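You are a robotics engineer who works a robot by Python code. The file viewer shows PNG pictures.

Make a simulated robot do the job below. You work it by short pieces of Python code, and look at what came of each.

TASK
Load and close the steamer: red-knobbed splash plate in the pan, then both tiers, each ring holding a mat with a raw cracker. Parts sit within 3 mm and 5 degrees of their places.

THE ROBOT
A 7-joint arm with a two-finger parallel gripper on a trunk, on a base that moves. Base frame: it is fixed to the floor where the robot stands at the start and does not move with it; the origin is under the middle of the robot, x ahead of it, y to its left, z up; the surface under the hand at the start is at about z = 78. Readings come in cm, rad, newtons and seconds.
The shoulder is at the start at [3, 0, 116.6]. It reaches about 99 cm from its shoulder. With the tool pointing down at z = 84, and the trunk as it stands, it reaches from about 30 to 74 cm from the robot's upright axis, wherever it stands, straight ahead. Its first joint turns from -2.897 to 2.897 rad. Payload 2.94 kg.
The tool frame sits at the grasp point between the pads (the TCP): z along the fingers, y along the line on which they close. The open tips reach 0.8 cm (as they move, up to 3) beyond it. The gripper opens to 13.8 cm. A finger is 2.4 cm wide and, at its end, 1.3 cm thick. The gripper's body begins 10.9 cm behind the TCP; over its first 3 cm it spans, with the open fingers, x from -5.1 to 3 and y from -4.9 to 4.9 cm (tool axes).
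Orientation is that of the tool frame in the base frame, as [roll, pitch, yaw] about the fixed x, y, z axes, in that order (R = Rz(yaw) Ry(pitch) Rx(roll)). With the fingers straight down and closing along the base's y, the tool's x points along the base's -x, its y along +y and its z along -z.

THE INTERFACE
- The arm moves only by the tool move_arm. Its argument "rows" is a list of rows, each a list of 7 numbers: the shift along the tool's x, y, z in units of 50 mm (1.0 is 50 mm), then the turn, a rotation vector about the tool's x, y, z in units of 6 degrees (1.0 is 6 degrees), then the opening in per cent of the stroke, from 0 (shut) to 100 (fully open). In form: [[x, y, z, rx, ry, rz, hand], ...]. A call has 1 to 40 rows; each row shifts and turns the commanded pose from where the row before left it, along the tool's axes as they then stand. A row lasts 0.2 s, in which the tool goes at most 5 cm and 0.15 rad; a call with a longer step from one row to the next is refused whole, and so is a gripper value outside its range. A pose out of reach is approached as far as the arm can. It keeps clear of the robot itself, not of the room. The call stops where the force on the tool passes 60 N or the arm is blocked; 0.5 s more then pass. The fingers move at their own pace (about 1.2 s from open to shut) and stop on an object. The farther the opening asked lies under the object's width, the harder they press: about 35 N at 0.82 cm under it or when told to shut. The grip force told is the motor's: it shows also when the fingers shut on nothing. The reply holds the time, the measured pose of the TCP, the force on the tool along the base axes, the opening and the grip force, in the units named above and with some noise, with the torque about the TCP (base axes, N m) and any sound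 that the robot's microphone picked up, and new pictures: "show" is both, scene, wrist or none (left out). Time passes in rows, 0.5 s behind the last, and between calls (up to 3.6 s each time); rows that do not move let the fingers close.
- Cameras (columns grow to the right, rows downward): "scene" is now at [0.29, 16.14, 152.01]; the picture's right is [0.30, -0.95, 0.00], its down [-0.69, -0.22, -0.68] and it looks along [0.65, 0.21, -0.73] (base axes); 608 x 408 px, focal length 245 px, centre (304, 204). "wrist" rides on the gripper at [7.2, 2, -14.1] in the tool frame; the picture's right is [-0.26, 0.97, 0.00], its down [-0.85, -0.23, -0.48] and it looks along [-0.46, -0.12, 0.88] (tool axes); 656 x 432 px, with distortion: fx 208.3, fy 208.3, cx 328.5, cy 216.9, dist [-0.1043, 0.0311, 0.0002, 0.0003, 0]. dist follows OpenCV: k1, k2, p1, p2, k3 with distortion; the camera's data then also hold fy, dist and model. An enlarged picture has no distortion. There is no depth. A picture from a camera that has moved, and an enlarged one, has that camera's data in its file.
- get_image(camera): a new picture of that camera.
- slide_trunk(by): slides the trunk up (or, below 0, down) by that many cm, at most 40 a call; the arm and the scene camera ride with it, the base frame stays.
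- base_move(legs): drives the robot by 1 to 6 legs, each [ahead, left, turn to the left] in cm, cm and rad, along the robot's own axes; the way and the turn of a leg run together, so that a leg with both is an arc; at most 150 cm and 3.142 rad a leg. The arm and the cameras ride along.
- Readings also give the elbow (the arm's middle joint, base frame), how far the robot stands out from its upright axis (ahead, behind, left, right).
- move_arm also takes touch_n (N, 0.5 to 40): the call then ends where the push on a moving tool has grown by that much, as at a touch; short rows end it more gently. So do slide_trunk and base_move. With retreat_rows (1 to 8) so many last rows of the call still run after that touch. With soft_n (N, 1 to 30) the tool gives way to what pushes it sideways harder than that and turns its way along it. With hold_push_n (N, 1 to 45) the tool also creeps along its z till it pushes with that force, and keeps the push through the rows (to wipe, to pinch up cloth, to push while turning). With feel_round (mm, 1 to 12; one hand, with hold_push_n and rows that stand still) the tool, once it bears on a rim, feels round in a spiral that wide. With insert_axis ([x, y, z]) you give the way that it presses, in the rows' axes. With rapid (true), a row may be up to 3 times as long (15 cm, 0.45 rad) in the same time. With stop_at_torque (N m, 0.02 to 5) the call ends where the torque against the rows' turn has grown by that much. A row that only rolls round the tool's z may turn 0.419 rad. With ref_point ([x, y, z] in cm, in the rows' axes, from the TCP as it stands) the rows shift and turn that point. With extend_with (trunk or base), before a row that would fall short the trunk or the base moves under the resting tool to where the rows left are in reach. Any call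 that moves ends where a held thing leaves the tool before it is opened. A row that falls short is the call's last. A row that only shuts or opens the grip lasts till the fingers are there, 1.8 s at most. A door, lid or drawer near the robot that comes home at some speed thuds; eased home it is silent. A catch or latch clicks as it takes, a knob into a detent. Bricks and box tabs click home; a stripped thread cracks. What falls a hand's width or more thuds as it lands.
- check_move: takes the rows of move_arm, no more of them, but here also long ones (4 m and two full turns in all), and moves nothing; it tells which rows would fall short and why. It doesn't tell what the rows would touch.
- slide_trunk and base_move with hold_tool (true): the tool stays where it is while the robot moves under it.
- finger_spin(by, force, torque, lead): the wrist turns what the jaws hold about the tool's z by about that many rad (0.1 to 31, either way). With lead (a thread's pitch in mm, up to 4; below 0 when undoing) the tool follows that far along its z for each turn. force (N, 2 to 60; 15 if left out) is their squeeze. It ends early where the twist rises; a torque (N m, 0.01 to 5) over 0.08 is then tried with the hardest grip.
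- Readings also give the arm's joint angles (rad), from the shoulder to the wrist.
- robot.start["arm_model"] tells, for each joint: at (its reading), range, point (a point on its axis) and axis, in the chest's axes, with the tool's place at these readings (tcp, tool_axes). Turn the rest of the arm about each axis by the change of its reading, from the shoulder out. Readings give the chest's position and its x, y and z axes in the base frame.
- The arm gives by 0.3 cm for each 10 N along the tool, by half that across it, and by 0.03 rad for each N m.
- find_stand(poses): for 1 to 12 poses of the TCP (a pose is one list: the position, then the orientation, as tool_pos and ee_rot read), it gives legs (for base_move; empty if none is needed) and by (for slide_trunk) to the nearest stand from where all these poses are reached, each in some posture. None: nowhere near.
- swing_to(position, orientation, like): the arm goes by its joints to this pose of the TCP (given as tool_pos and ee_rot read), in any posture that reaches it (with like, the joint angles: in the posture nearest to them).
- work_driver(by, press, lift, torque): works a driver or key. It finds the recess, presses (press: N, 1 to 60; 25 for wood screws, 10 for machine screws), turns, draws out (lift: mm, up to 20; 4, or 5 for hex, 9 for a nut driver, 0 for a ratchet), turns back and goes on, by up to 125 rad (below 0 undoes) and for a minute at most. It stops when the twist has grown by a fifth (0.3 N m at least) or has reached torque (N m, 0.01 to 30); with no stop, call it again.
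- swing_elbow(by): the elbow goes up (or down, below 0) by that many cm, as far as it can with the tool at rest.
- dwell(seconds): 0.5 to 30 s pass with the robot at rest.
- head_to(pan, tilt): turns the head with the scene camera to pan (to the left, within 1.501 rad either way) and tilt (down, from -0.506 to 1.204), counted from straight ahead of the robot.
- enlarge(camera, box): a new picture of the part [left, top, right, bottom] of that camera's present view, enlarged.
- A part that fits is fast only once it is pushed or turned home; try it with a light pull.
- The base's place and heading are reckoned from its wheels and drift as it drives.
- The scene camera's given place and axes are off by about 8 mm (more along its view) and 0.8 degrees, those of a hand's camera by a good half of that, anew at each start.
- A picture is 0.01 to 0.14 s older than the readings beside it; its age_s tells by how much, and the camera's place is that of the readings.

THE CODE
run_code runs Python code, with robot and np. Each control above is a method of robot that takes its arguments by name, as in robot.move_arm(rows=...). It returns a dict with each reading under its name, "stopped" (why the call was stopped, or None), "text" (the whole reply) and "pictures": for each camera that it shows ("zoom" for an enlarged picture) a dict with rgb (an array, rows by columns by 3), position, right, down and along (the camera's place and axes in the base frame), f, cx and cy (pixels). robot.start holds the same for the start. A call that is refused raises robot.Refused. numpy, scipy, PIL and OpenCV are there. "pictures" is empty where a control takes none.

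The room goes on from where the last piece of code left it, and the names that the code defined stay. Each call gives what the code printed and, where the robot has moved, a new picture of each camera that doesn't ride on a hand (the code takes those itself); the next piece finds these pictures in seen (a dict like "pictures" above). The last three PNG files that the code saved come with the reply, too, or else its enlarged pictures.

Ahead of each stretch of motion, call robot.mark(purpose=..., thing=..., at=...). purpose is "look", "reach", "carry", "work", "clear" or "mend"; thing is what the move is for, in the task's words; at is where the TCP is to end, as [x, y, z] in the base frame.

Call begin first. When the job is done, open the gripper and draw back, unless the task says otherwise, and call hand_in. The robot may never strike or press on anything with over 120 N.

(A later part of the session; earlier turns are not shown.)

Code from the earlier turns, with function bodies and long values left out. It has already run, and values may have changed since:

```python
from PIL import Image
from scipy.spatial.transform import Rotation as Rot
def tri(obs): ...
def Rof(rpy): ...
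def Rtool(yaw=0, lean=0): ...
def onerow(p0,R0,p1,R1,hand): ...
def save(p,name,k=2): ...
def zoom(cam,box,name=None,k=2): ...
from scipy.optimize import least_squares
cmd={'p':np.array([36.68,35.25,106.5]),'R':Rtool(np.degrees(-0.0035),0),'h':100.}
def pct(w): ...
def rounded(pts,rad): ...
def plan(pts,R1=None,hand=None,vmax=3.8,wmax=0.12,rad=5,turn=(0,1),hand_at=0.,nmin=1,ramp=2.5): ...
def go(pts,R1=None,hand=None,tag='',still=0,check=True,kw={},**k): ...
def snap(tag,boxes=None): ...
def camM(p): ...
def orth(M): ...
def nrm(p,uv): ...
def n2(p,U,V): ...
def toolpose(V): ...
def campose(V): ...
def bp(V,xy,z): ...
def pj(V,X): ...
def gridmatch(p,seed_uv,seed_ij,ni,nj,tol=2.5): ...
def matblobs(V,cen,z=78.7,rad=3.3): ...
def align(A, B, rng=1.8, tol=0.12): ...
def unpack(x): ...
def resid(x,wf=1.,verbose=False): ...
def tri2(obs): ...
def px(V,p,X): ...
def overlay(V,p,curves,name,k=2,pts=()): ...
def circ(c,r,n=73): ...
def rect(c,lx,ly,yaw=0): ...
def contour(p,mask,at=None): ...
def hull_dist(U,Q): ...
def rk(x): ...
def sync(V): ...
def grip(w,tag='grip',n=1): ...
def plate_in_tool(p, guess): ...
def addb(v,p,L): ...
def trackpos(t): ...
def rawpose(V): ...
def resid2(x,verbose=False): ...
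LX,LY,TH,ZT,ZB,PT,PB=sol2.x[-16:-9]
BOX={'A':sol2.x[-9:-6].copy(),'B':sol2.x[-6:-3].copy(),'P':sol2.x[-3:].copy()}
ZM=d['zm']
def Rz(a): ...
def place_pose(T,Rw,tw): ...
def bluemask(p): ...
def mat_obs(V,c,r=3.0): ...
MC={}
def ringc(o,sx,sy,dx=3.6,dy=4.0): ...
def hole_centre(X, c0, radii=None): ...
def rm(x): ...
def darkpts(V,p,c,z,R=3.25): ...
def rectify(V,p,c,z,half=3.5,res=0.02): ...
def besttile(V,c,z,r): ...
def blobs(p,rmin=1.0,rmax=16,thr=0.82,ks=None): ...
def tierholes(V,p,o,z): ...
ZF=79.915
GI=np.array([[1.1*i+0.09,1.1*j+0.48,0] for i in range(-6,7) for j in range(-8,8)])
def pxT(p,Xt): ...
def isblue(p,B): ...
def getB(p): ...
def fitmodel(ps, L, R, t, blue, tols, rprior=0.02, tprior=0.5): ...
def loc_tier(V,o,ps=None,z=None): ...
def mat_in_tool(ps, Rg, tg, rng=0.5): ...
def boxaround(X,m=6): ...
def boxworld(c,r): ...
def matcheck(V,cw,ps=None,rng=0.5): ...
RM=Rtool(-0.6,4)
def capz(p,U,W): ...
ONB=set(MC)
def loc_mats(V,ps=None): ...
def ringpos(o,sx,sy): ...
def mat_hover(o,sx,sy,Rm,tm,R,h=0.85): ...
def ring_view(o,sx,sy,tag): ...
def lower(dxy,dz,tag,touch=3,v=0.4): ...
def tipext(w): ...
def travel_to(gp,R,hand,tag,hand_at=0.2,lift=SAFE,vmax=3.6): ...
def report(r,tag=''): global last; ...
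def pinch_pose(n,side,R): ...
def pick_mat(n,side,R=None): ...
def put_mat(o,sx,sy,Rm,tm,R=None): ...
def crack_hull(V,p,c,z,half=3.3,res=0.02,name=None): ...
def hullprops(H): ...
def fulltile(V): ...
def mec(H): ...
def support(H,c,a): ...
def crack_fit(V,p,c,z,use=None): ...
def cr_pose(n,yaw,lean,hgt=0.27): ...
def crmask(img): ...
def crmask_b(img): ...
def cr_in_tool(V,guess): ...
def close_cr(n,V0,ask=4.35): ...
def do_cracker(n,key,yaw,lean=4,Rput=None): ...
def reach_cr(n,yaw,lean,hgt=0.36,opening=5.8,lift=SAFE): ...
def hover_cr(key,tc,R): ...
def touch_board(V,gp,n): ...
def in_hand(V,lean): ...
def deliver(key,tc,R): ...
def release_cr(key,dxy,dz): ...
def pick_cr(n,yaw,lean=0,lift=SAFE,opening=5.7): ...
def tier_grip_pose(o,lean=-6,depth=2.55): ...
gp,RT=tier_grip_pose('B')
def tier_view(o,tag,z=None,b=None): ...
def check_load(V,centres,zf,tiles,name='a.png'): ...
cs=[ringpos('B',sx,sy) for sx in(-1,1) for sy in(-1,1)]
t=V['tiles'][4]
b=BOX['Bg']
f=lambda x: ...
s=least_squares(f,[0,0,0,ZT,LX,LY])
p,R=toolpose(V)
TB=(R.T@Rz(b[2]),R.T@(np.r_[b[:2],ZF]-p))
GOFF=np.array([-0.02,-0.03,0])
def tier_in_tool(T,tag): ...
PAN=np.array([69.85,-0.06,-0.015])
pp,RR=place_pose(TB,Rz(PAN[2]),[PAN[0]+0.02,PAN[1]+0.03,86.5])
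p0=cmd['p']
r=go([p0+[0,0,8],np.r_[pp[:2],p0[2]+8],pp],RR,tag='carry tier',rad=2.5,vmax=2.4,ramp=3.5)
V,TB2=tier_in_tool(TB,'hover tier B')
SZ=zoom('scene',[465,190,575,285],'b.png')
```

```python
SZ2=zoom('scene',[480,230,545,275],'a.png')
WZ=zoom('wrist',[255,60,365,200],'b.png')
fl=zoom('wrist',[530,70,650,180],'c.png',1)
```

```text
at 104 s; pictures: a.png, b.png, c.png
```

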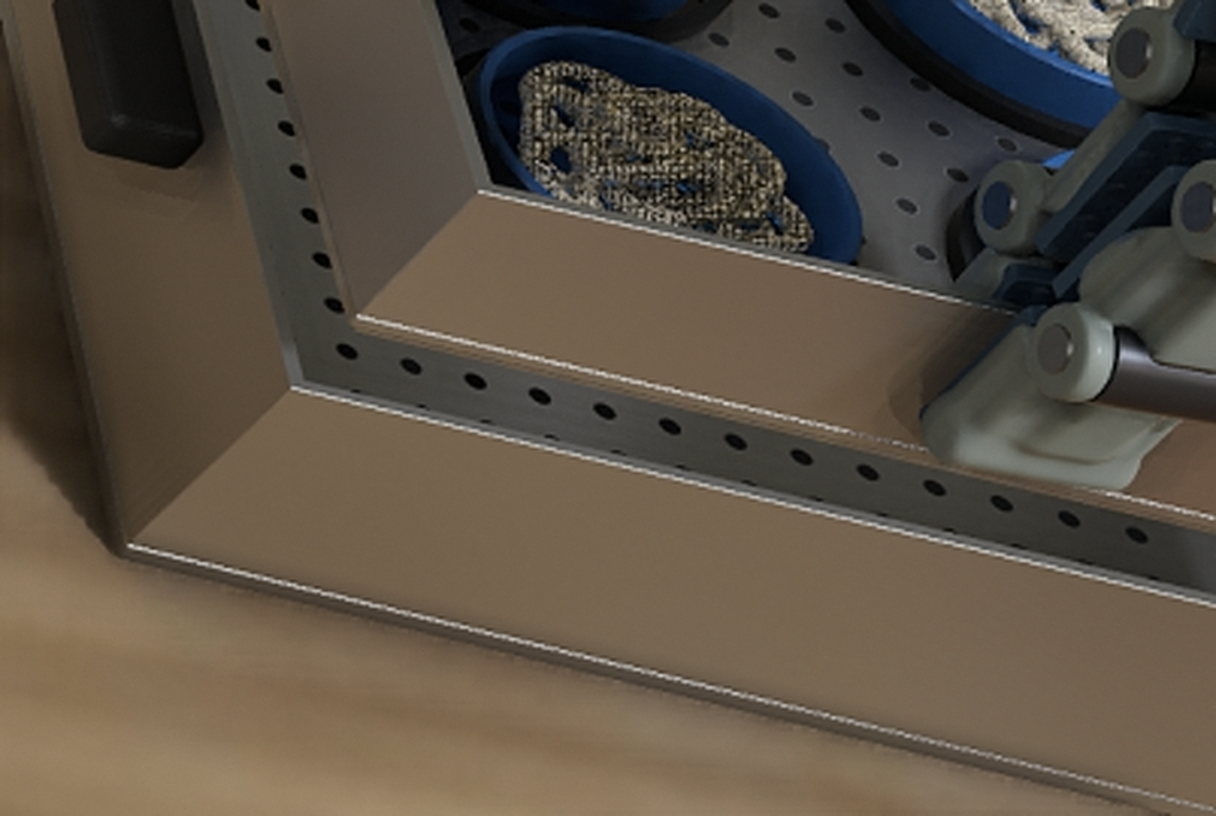

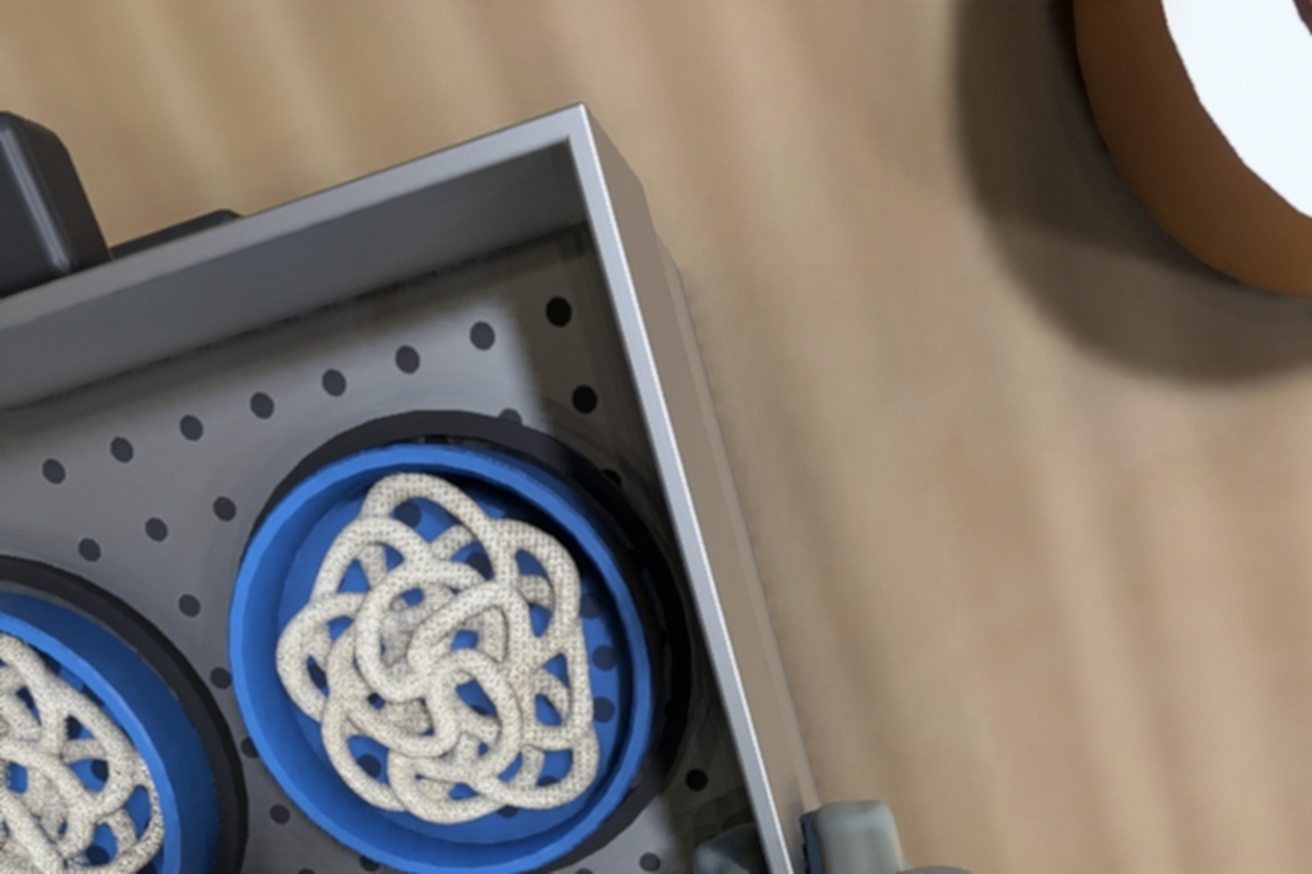

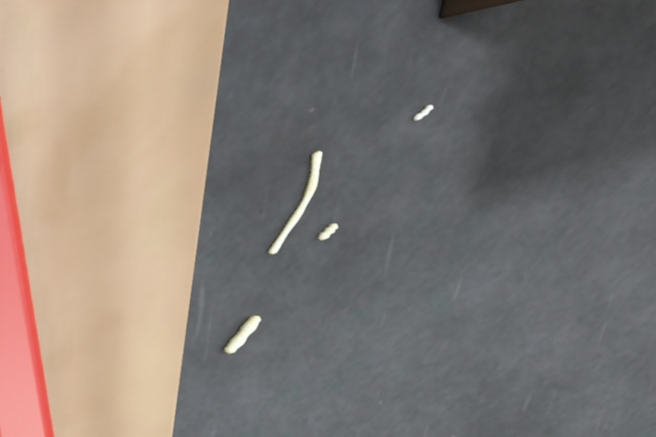

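```python
SC={'dr':np.zeros(3),'dt':np.zeros(3)}
def sproj(p,X,x=None):
    x=np.r_[SC['dr'],SC['dt']] if x is None else x
    M=orth(camM(p));R=M@Rot.from_rotvec(x[:3]).as_matrix();o=np.array(p['position'])+M@x[3:6];c=(np.atleast_2d(X)-o)@R;return c[:,:2]/c[:,2:]
def bc(b,sx,sy,z): return np.r_[b[:2]+(Rz(b[2])@[sx*LX/2,sy*LY/2,0])[:2],z]
SA=zoom('scene',[310,175,410,243],'a.png')
SO=[(SZ2,bc(PAN,-1,1,PT),291,386),(SZ2,bc(PAN,-1,1,PB),127,547),(SZ,bc(PAN,-1,-1,PT),970,662),(SZ,bc(PAN,1,1,PT),319,229),(SZ,bc(PAN,-1,1,PT),393,527),(SZ,bc(PAN,-1,-1,PB),857,736),(SZ,bc(PAN,1,1,PB),250,310)]
bA=BOX['Ag']+np.r_[GOFF[:2],0,0]
SO+=[(SA,bc(bA,-1,1,ZT),286,480),(SA,bc(bA,-1,-1,ZT),903,624),(SA,bc(bA,1,-1,ZT),943,267),(SA,bc(bA,1,1,ZT),386,152),(SA,bc(bA,-1,1,ZB),276,556),(SA,bc(bA,-1,-1,ZB),875,698)]
f=lambda x:np.concatenate([(sproj(p,X,x)[0]-n2(p,U,W))/0.0004 for p,X,U,W in SO]+[x[:3]/0.014,x[3:]/1.0])
s=least_squares(f,np.zeros(6),loss='soft_l1');print(s.x,np.round(s.fun[:-6].reshape(-1,2).T*0.4,1));SC['dr'],SC['dt']=s.x[:3],s.x[3:]
p,R=rawpose(V);Rw=R@TB2[0];tw=p+R@TB2[1];print('tier by readings',tw+Rw@GOFF,Rot.from_matrix(Rw).as_rotvec())
def tc_(Rw,tw,sx,sy,z): return tw+Rw@(GOFF+[sx*LX/2,sy*LY/2,z-ZF])
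TO=[(SZ2,-1,1,ZT,478,190),(SZ2,-1,1,ZB,356,316),(SZ,1,1,ZT,389,139),(SZ,1,1,ZB,339,203),(SZ,-1,-1,ZT,1101,574),(SZ,-1,1,ZT,484,434)]
def g(x):
    Rd=Rot.from_rotvec(x[3:]).as_matrix();Rt=Rd@R;pt=p+x[:3];Rw=Rt@TB2[0];tw=pt+Rt@TB2[1]
    r1=[(sproj(q,tc_(Rw,tw,sx,sy,z))[0]-n2(q,U,W))/0.0005 for q,sx,sy,z,U,W in TO]
    VV={'fit':(pt,Rt)};r2=[(pj(VV,bc(PAN,-1,-1,z))[0]-n2(WZ,U,W))/0.002 for z,U,W in[(PB,681,268),(PT,657,237)]]
    return np.concatenate(r1+r2+[x[:3]/0.1,x[3:]/0.002])
s=least_squares(g,np.zeros(6),loss='soft_l1');print(s.x,np.round(s.fun,1))
Rt=Rot.from_rotvec(s.x[3:]).as_matrix()@R;pt=p+s.x[:3];V['fit']=(pt,Rt);Rw=Rt@TB2[0];tw=pt+Rt@TB2[1]
print('tier fitted',tw+Rw@GOFF,Rot.from_matrix(Rw).as_rotvec(),'pan',PAN)
overlay(V,WZ,[np.array([bc(PAN,-1,1,z),bc(PAN,-1,-1,z),bc(PAN,1,-1,z)]) for z in(PT,PB)],'b.png',pts=[tc_(Rw,tw,-1,-1,ZT),tc_(Rw,tw,-1,-1,ZB)])
```

```text
[ 0.006  0.011  0.007 -0.666 -0.437 -1.336] [[ 0.1 -1.   0.2 -0.5  0.3  0.  -0.   0.1  0.1  0.   0.4  0.  -0.4]
 [-0.   0.5  0.1 -0.6 -0.2  0.1 -0.3 -0.1 -0.1  0.2 -0.1  0.   0.4]]
tier by readings [69.725 -0.093 86.174] [-0.003  0.028 -0.025]
[ 0.1    0.021 -0.145 -0.001  0.001  0.003] [  0.9  -0.    0.1   0.4   0.3   0.8   1.4  -1.4  -0.3  -0.1  -0.9  -0.3   0.8   1.   -3.7 -10.6   1.    0.2  -1.4  -0.3   0.6   1.7]
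tier fitted [69.822 -0.048 86.02 ] [-0.003  0.029 -0.021] pan [69.85  -0.06  -0.015]
at 104 s; pictures: a.png, b.png
```

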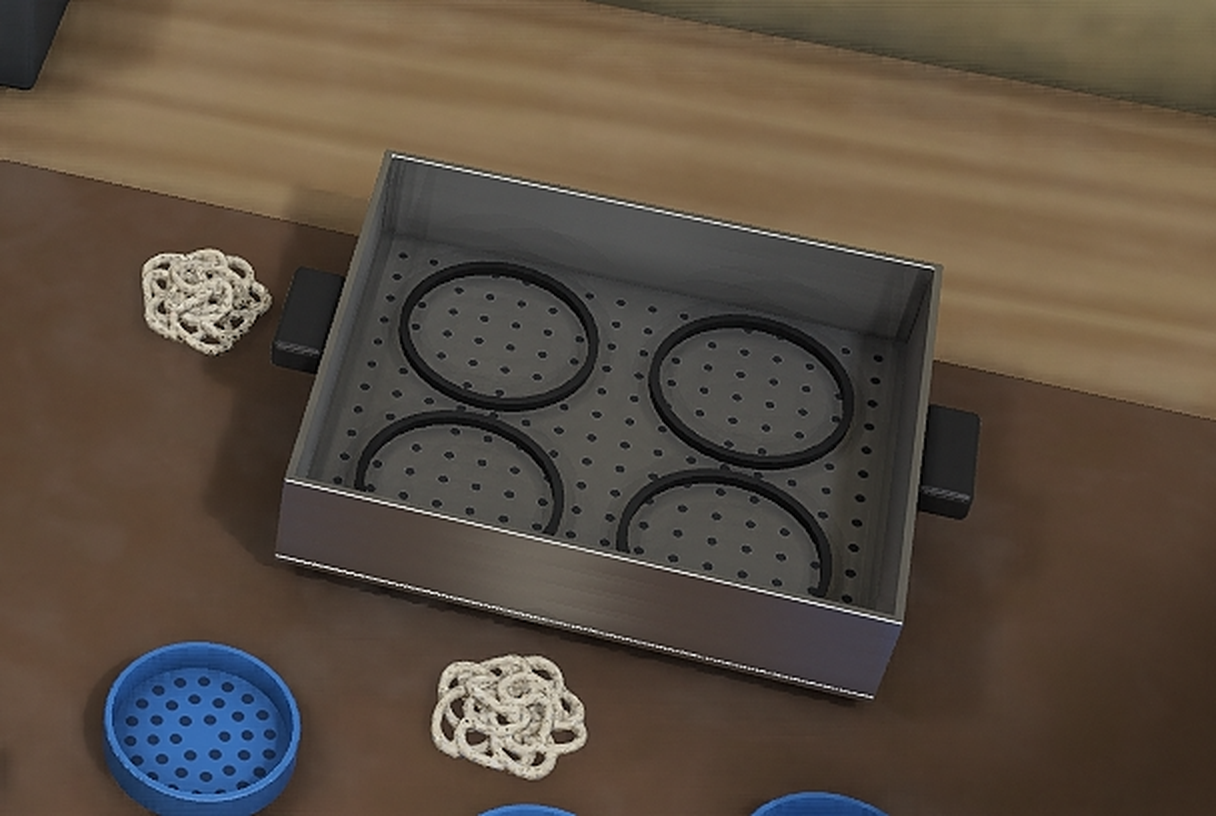

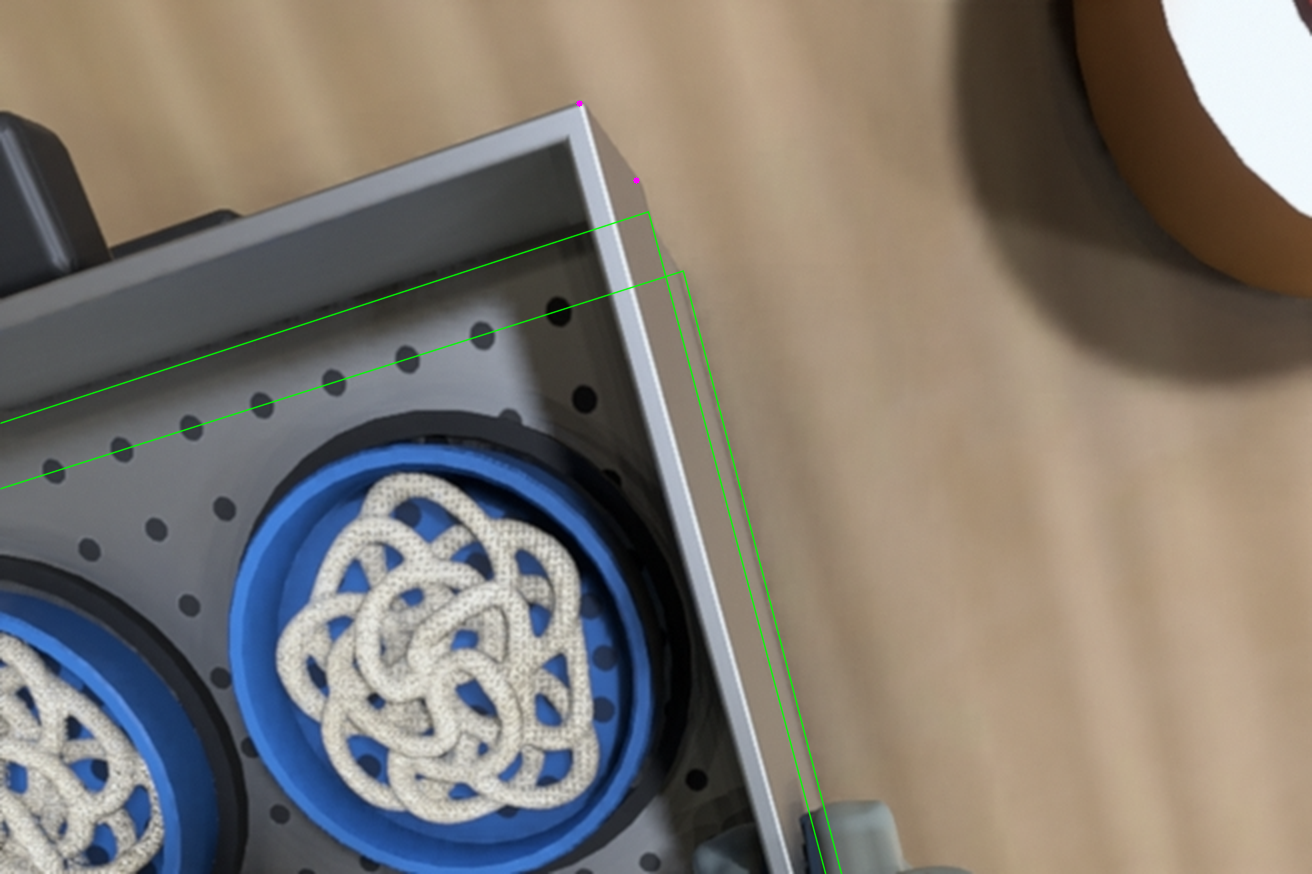

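```python
def to_target(V,T,Rw_des,tw_des):
    pt,Rt=toolpose(V);pd,Rd=place_pose(T,Rw_des,tw_des)
    return cmd['p']+(pd-pt),(Rd@Rt.T)@cmd['R']
Rdes=Rz(PAN[2]);cen=np.array([PAN[0],PAN[1],0])-Rdes@GOFF
p1,R1=to_target(V,TB2,Rdes,cen+[0,0,85.4]);p2=p1-[0,0,85.4-84.17+0.3]
print(cmd['p'],p1,p2)
L1=np.linalg.norm(p1-cmd['p']);L2=np.linalg.norm(p2-p1)
r=go([p1,p2],R1,tag='seat tier',turn=(0,L1/(L1+L2)),vmax=0.35,rad=0.1,ramp=1,kw=dict(touch_n=4))
if r['stopped']: cmd['p']=np.array([p2[0],p2[1],r['tool_pos'][2]])
print(r['torque'])
V,TB3=tier_in_tool(TB2,'seated B');p,R=rawpose({**V,'nocmd':True});print('tier',p+R@TB3[1]+R@TB3[0]@GOFF,Rot.from_matrix(R@TB3[0]).as_rotvec())
SZ=zoom('scene',[465,190,575,285],'b.png');SZ2=zoom('scene',[480,230,545,275],'a.png');WZ=zoom('wrist',[255,60,365,200],'c.png')
```

```text
[62.014  0.464 90.21 ] [61.926  0.39  89.362] [61.926  0.39  87.832]
[seat tier] t=105.8 pos=[61.83  0.52 87.91] err=[-0.1   0.13  0.08] F=[0.7, -0.8, -0.8] w=0.26 gf=32.3 j4=0.833 stop=None []
[0.17, 0.26, -0.11]
  tier in tool n=100 e=0.18 [-0.017 -7.843  3.921] turn since (mrad, world) [ 0. -1.  1.]
tier [69.842 -0.092 84.155] [-0.    -0.004 -0.016]
at 106 s; pictures: scene, b.png, a.png, c.png
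```

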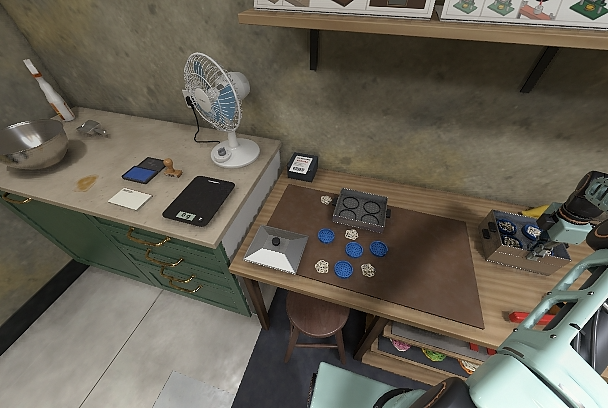

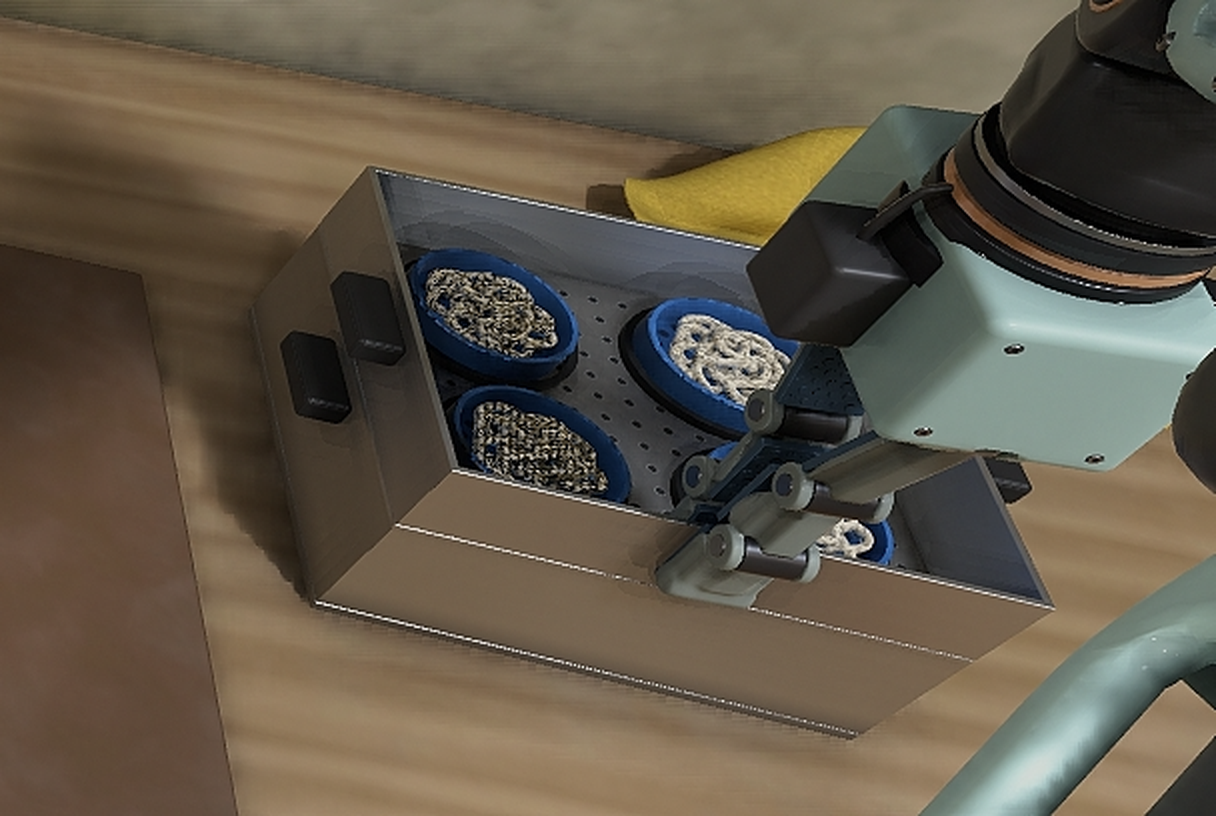

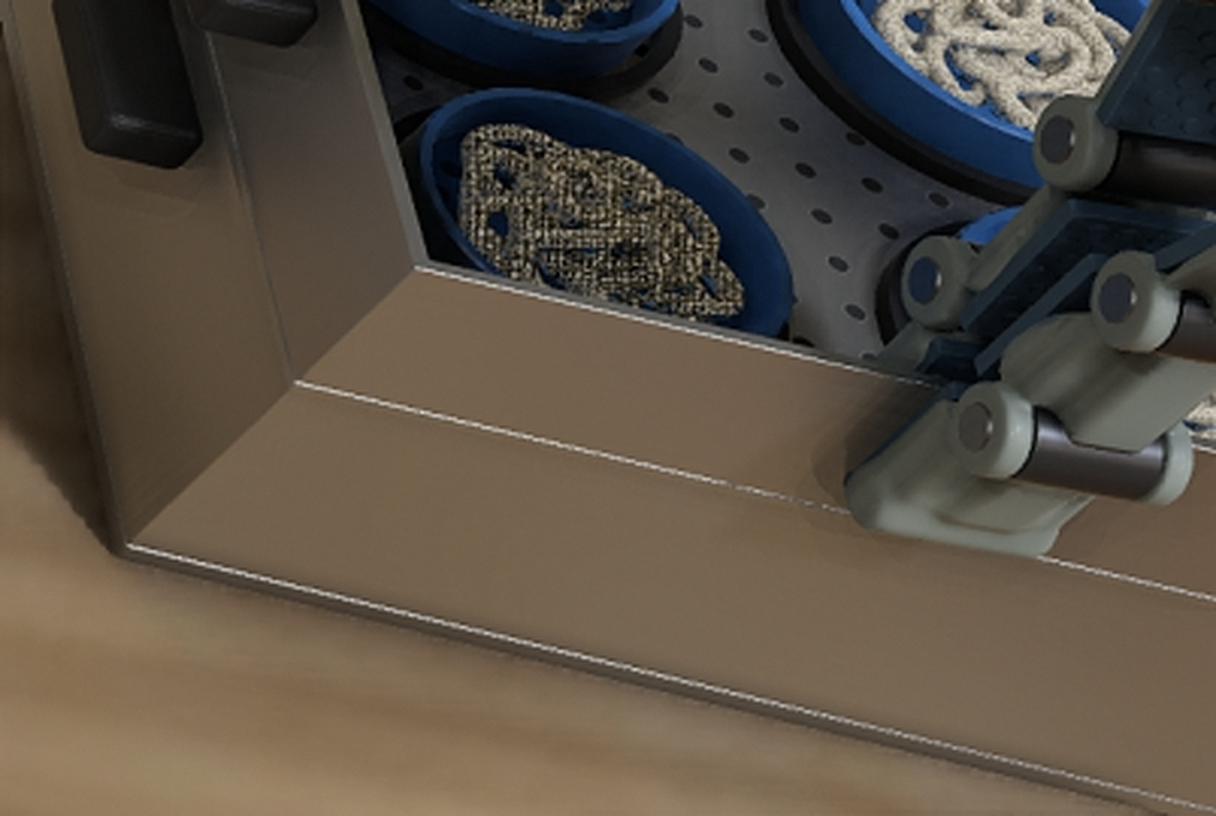

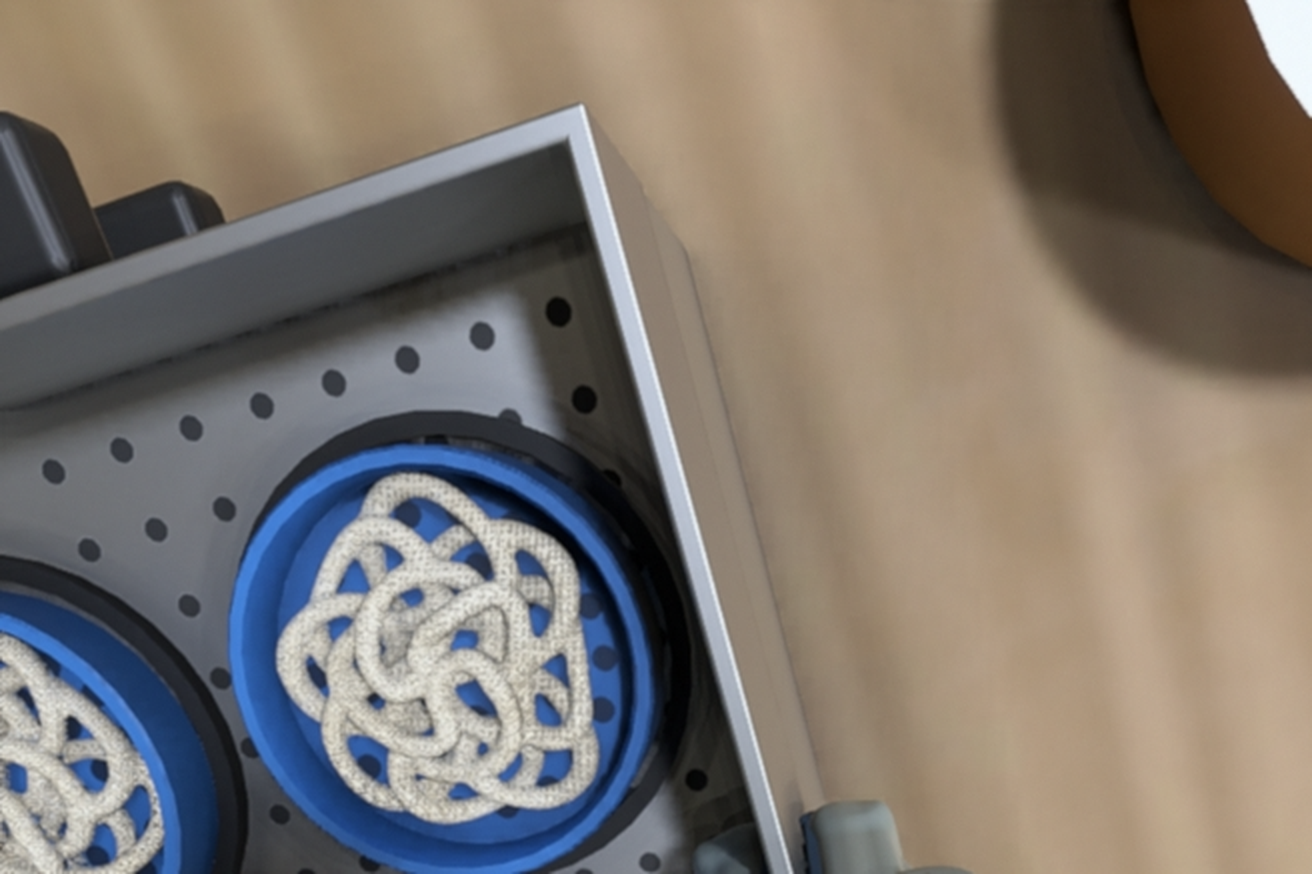

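```python
robot.mark(purpose='clear',thing='tier',at=[float(cmd['p'][0]),float(cmd['p'][1]),93.0])
grip(1.5,'open')
V,TB4=tier_in_tool(TB3,'released B');p,R=rawpose({**V,'nocmd':True});print('tier',p+R@TB4[1]+R@TB4[0]@GOFF,Rot.from_matrix(R@TB4[0]).as_rotvec())
V['fit']=(p,R);Rw=R@TB4[0];tw=p+R@TB4[1]
check_load(V,[(tw+Rw@[sx*3.7,sy*4.3,0])[:2] for sx in(-1,1) for sy in(-1,1)],tw[2],V['tiles'][:4],'b.png')
def pick_mat(n,side,R=None,via=None):
    R=RM if R is None else R
    gp=pinch_pose(n,side,R)+[0,0,0.03]
    robot.mark(purpose='reach',thing='mat',at=[float(x) for x in gp])
    if via is None: r=travel_to(gp,R,pct(1.5),'to '+n)
    else: r=go(via+[np.r_[gp[:2],89.5],gp],R,pct(1.5),tag='to '+n,turn=(0.1,0.85),rad=3,vmax=3.6)
    assert not r['stopped']
    V=snap('at '+n,[boxworld([*MC[n],ZM],3.2)])
    p,Rt=toolpose(V);Rm,tm=matcheck(V,[*MC[n],ZM],rng=0.4)
    want=R.T@(np.r_[MC[n],ZM+0.02]-pinch_pose(n,side,R));err=R@(tm-want);print('  pinch error',err)
    if np.abs(err[:2]).max()>0.35 or abs(err[2])>0.4: save(V['tiles'][0],'c.png');raise RuntimeError('off')
    if not -0.2<err[2]<0.17: go([cmd['p']+err],tag='adjust')
    r=grip(0,'pinch');ONB.discard(n)
    V=snap('pinch '+n,[boxworld([*MC[n],ZM],3.2)])
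    Rm,tm=matcheck(V,[*MC[n],ZM],rng=0.4);save(V['tiles'][0],'a.png')
    assert 0.35<r['width']<0.75
    return Rm,tm
assert abs(tw[2]-84.1)<0.25
Rm,tm=pick_mat('m3',1,via=[cmd['p']+[0,0.5,7]])
SZ=zoom('scene',[465,190,575,285],'c.png')
```

```text
[open] t=106.4 pos=[61.96  0.44 87.66] err=[ 0.03  0.05 -0.17] F=[-0.1, -0.1, 0.2] w=1.46 gf=0.1 j4=0.829 stop=None ['mean force: [0.27, -0.31, -0.17]']
  tier in tool n=97 e=0.21 [-0.004 -7.876  3.751] turn since (mrad, world) [ 0.  3. -0.]
tier [69.876 -0.133 84.134] [-0.    -0.001 -0.017]
  mat-ring [ 0.044 -0.001] (px 1.0)  cracker-mat [-0.017 -0.079] |0.08| cracker-ring |0.08| e 0.018 dr -0.05
  mat-ring [2.613 0.309] (px 1.0)  cracker-mat [1.254 1.842] |2.23| cracker-ring |4.43| e 0.131 dr -1.62
  mat-ring [0.052 0.058] (px 1.0)  cracker-mat [-0.007 -0.055] |0.06| cracker-ring |0.04| e 0.056 dr -0.06
  mat-ring [0.013 0.084] (px 0.8)  cracker-mat [0.141 0.147] |0.20| cracker-ring |0.28| e 0.079 dr -0.01
[to m3] t=110.8 pos=[54.69 48.51 82.39] err=[-0.09  0.01 -0.12] F=[0.3, 0.2, -0.4] w=1.46 gf=0.1 j4=1.805 stop=None []
  mat n=12/19 e=0.52 in tool=[ 0.033 -2.794  3.145] world=[54.892 45.739 79.279] tilt deg=[0.464 0.281]
  pinch error [-0.006 -0.064  0.119]
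[pinch] t=111.5 pos=[54.68 48.51 82.38] err=[-0.1   0.01 -0.13] F=[0.7, 0.5, -0.3] w=0.52 gf=33.4 j4=1.805 stop=None ['mean force: [-0.21, 0.07, -0.07]']
  mat n=14/17 e=0.16 in tool=[ 0.014 -2.724  3.146] world=[54.908 45.81  79.269] tilt deg=[0.504 0.508]
at 112 s; pictures: scene, b.png, a.png, c.png
```

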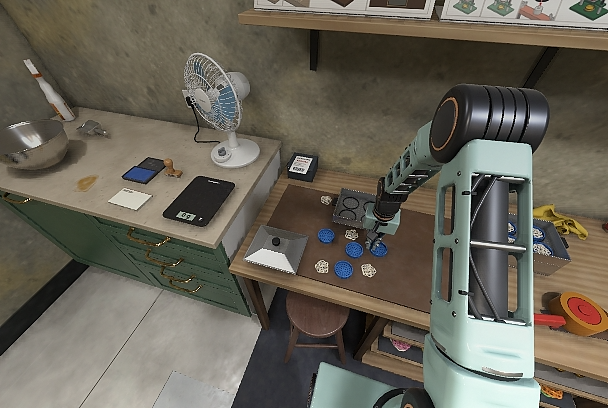

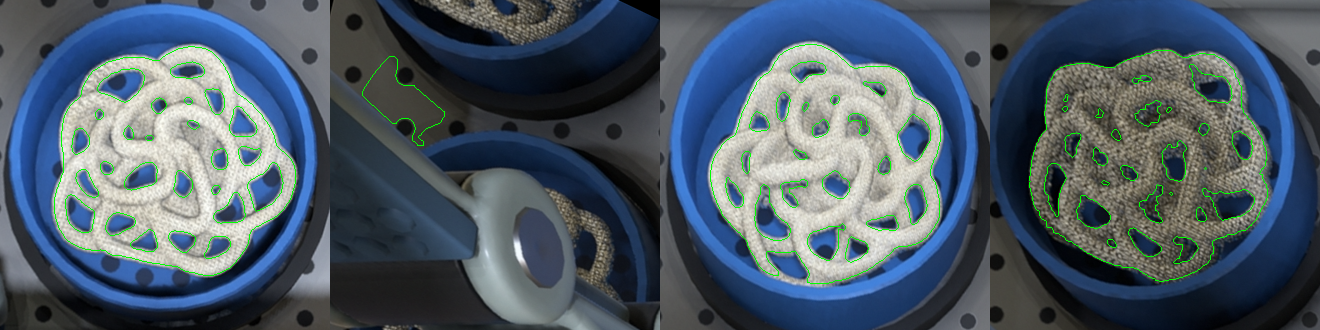

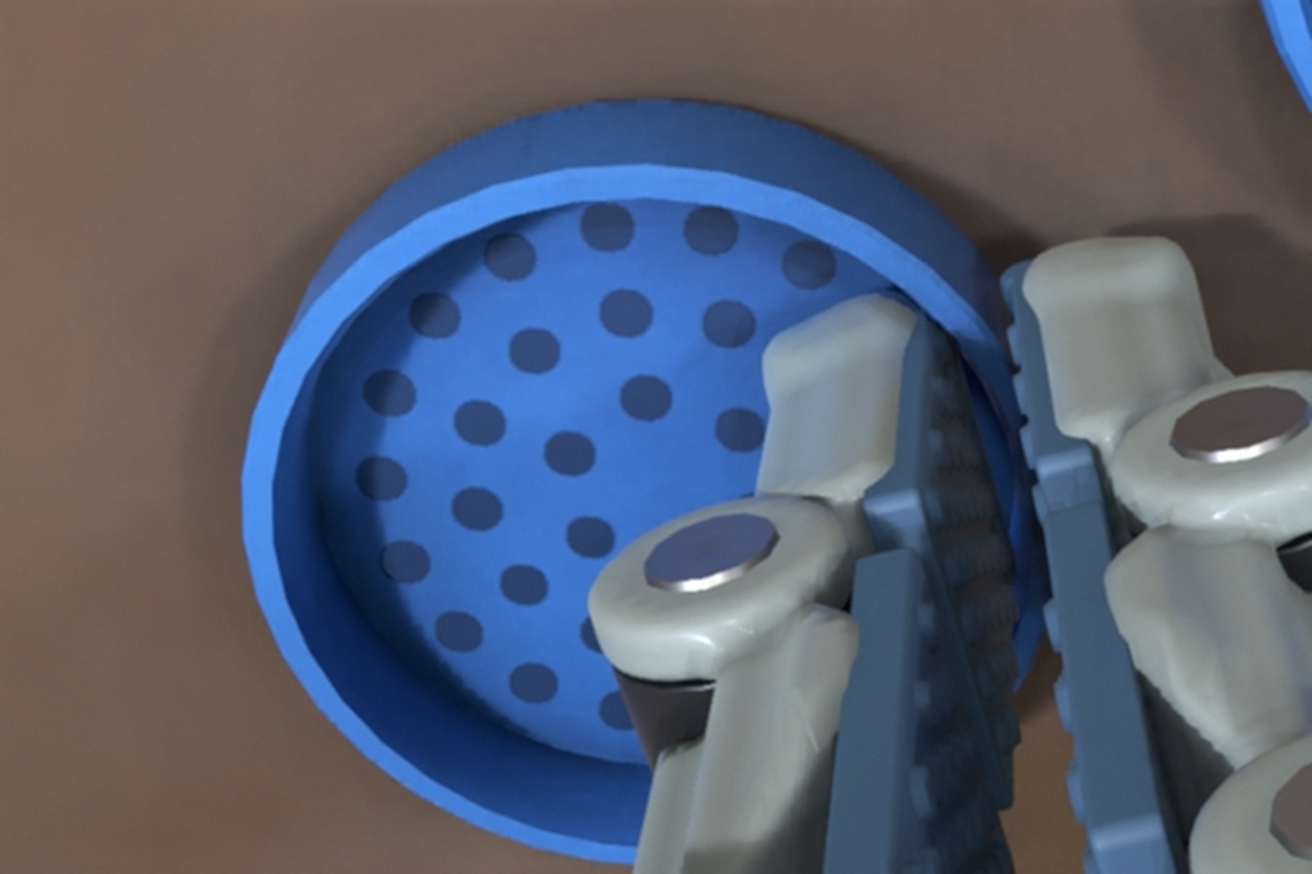

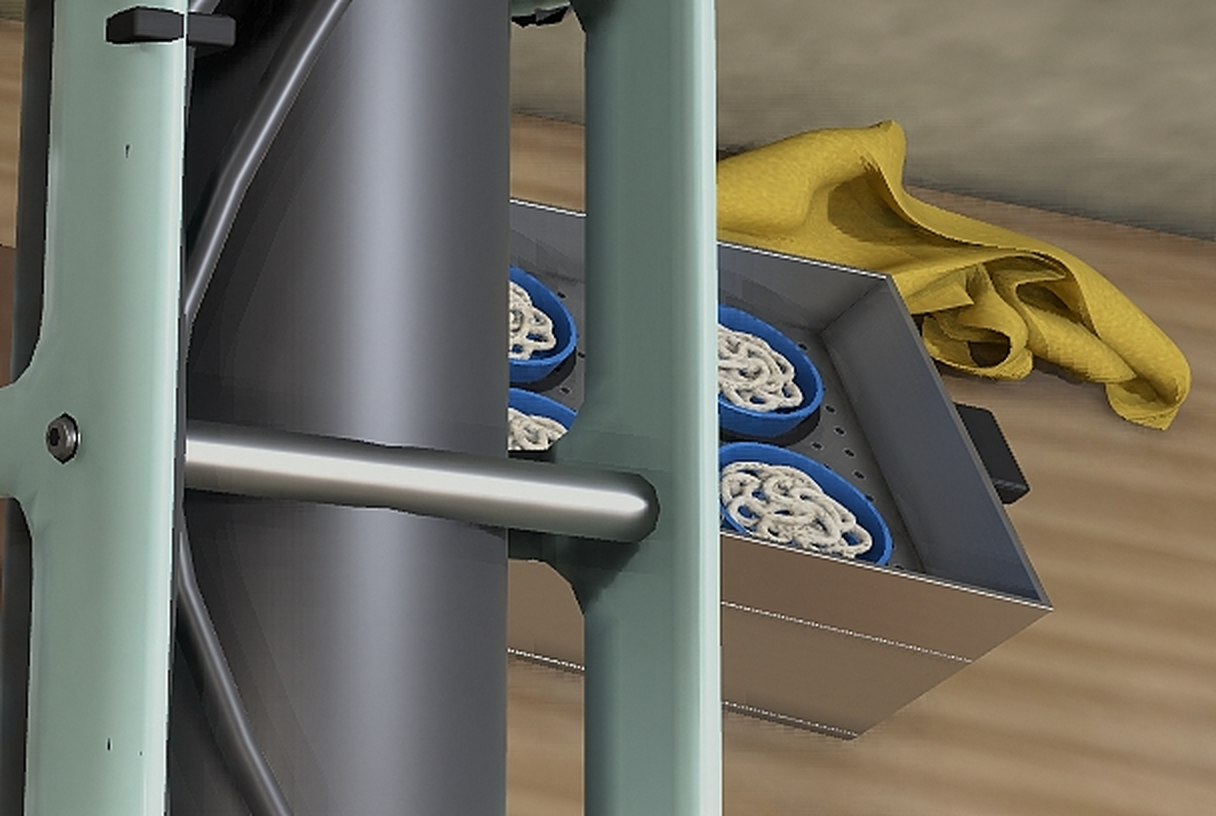

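```python
put_mat('A',1,-1,Rm,tm)
Rm,tm=pick_mat('m1',-1)
put_mat('A',1,1,Rm,tm)
```

```text
[to ring] t=114.4 pos=[73.83 52.88 84.28] err=[ 0.15 -0.05  0.02] F=[0.4, -0.3, -0.4] w=0.52 gf=34.1 j4=0.745 stop=None []
  tier fit n=310 e=0.44mrad  tool-cmd=[0.161 0.065 0.046] rot=[ 1.  0. -1.]
  mat n=15/18 e=0.34 in tool=[ 0.039 -2.707  3.07 ] world=[73.979 50.285 81.241] tilt deg=[0.732 0.22 ]
  offset [0.127 0.086]
[set] t=115.3 pos=[73.57 52.97 83.37] err=[ 0.02  0.13 -0.06] F=[0.1, -0.3, 0.9] w=0.52 gf=34.0 j4=0.764 stop=None []
  tier fit n=310 e=0.32mrad  tool-cmd=[0.071 0.079 0.07 ] rot=[ 1.  0. -1.]
  mat n=15/19 e=0.36 in tool=[ 0.045 -2.701  3.052] world=[73.755 50.219 80.446] tilt deg=[0.781 0.184]
  offset [-0.097  0.02 ]
[open] t=115.9 pos=[73.57 52.96 83.36] err=[ 0.02  0.12 -0.07] F=[-0.3, 0.7, -0.5] w=1.42 gf=0.0 j4=0.764 stop=None ['mean force: [-0.07, -0.01, 0.52]']
  tier fit n=303 e=0.31mrad  tool-cmd=[ 0.053  0.066 -0.062] rot=[ 1. -0. -2.]
  mat n=10/13 e=0.23 in tool=[ 0.065 -2.655  2.836] world=[73.703 50.253 80.528] tilt deg=[ 1.079 -0.39 ]
  final offset [-0.149  0.054] z 80.52815770832422
Traceback (most recent call last):
  File "code64", line 2, in <module>
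    put_mat('A',1,-1,Rm,tm)
    ~~~~~~~^^^^^^^^^^^^^^^^
  File "code42", line 20, in put_mat
    if mw[2]>ZS+0.15 or tilt>1.6: raise RuntimeError('not seated')
                                  ^^^^^^^^^^^^^^^^^^^^^^^^^^^^^^^^
RuntimeError: not seated
at 116 s; pictures: scene, b.png, c.png
```

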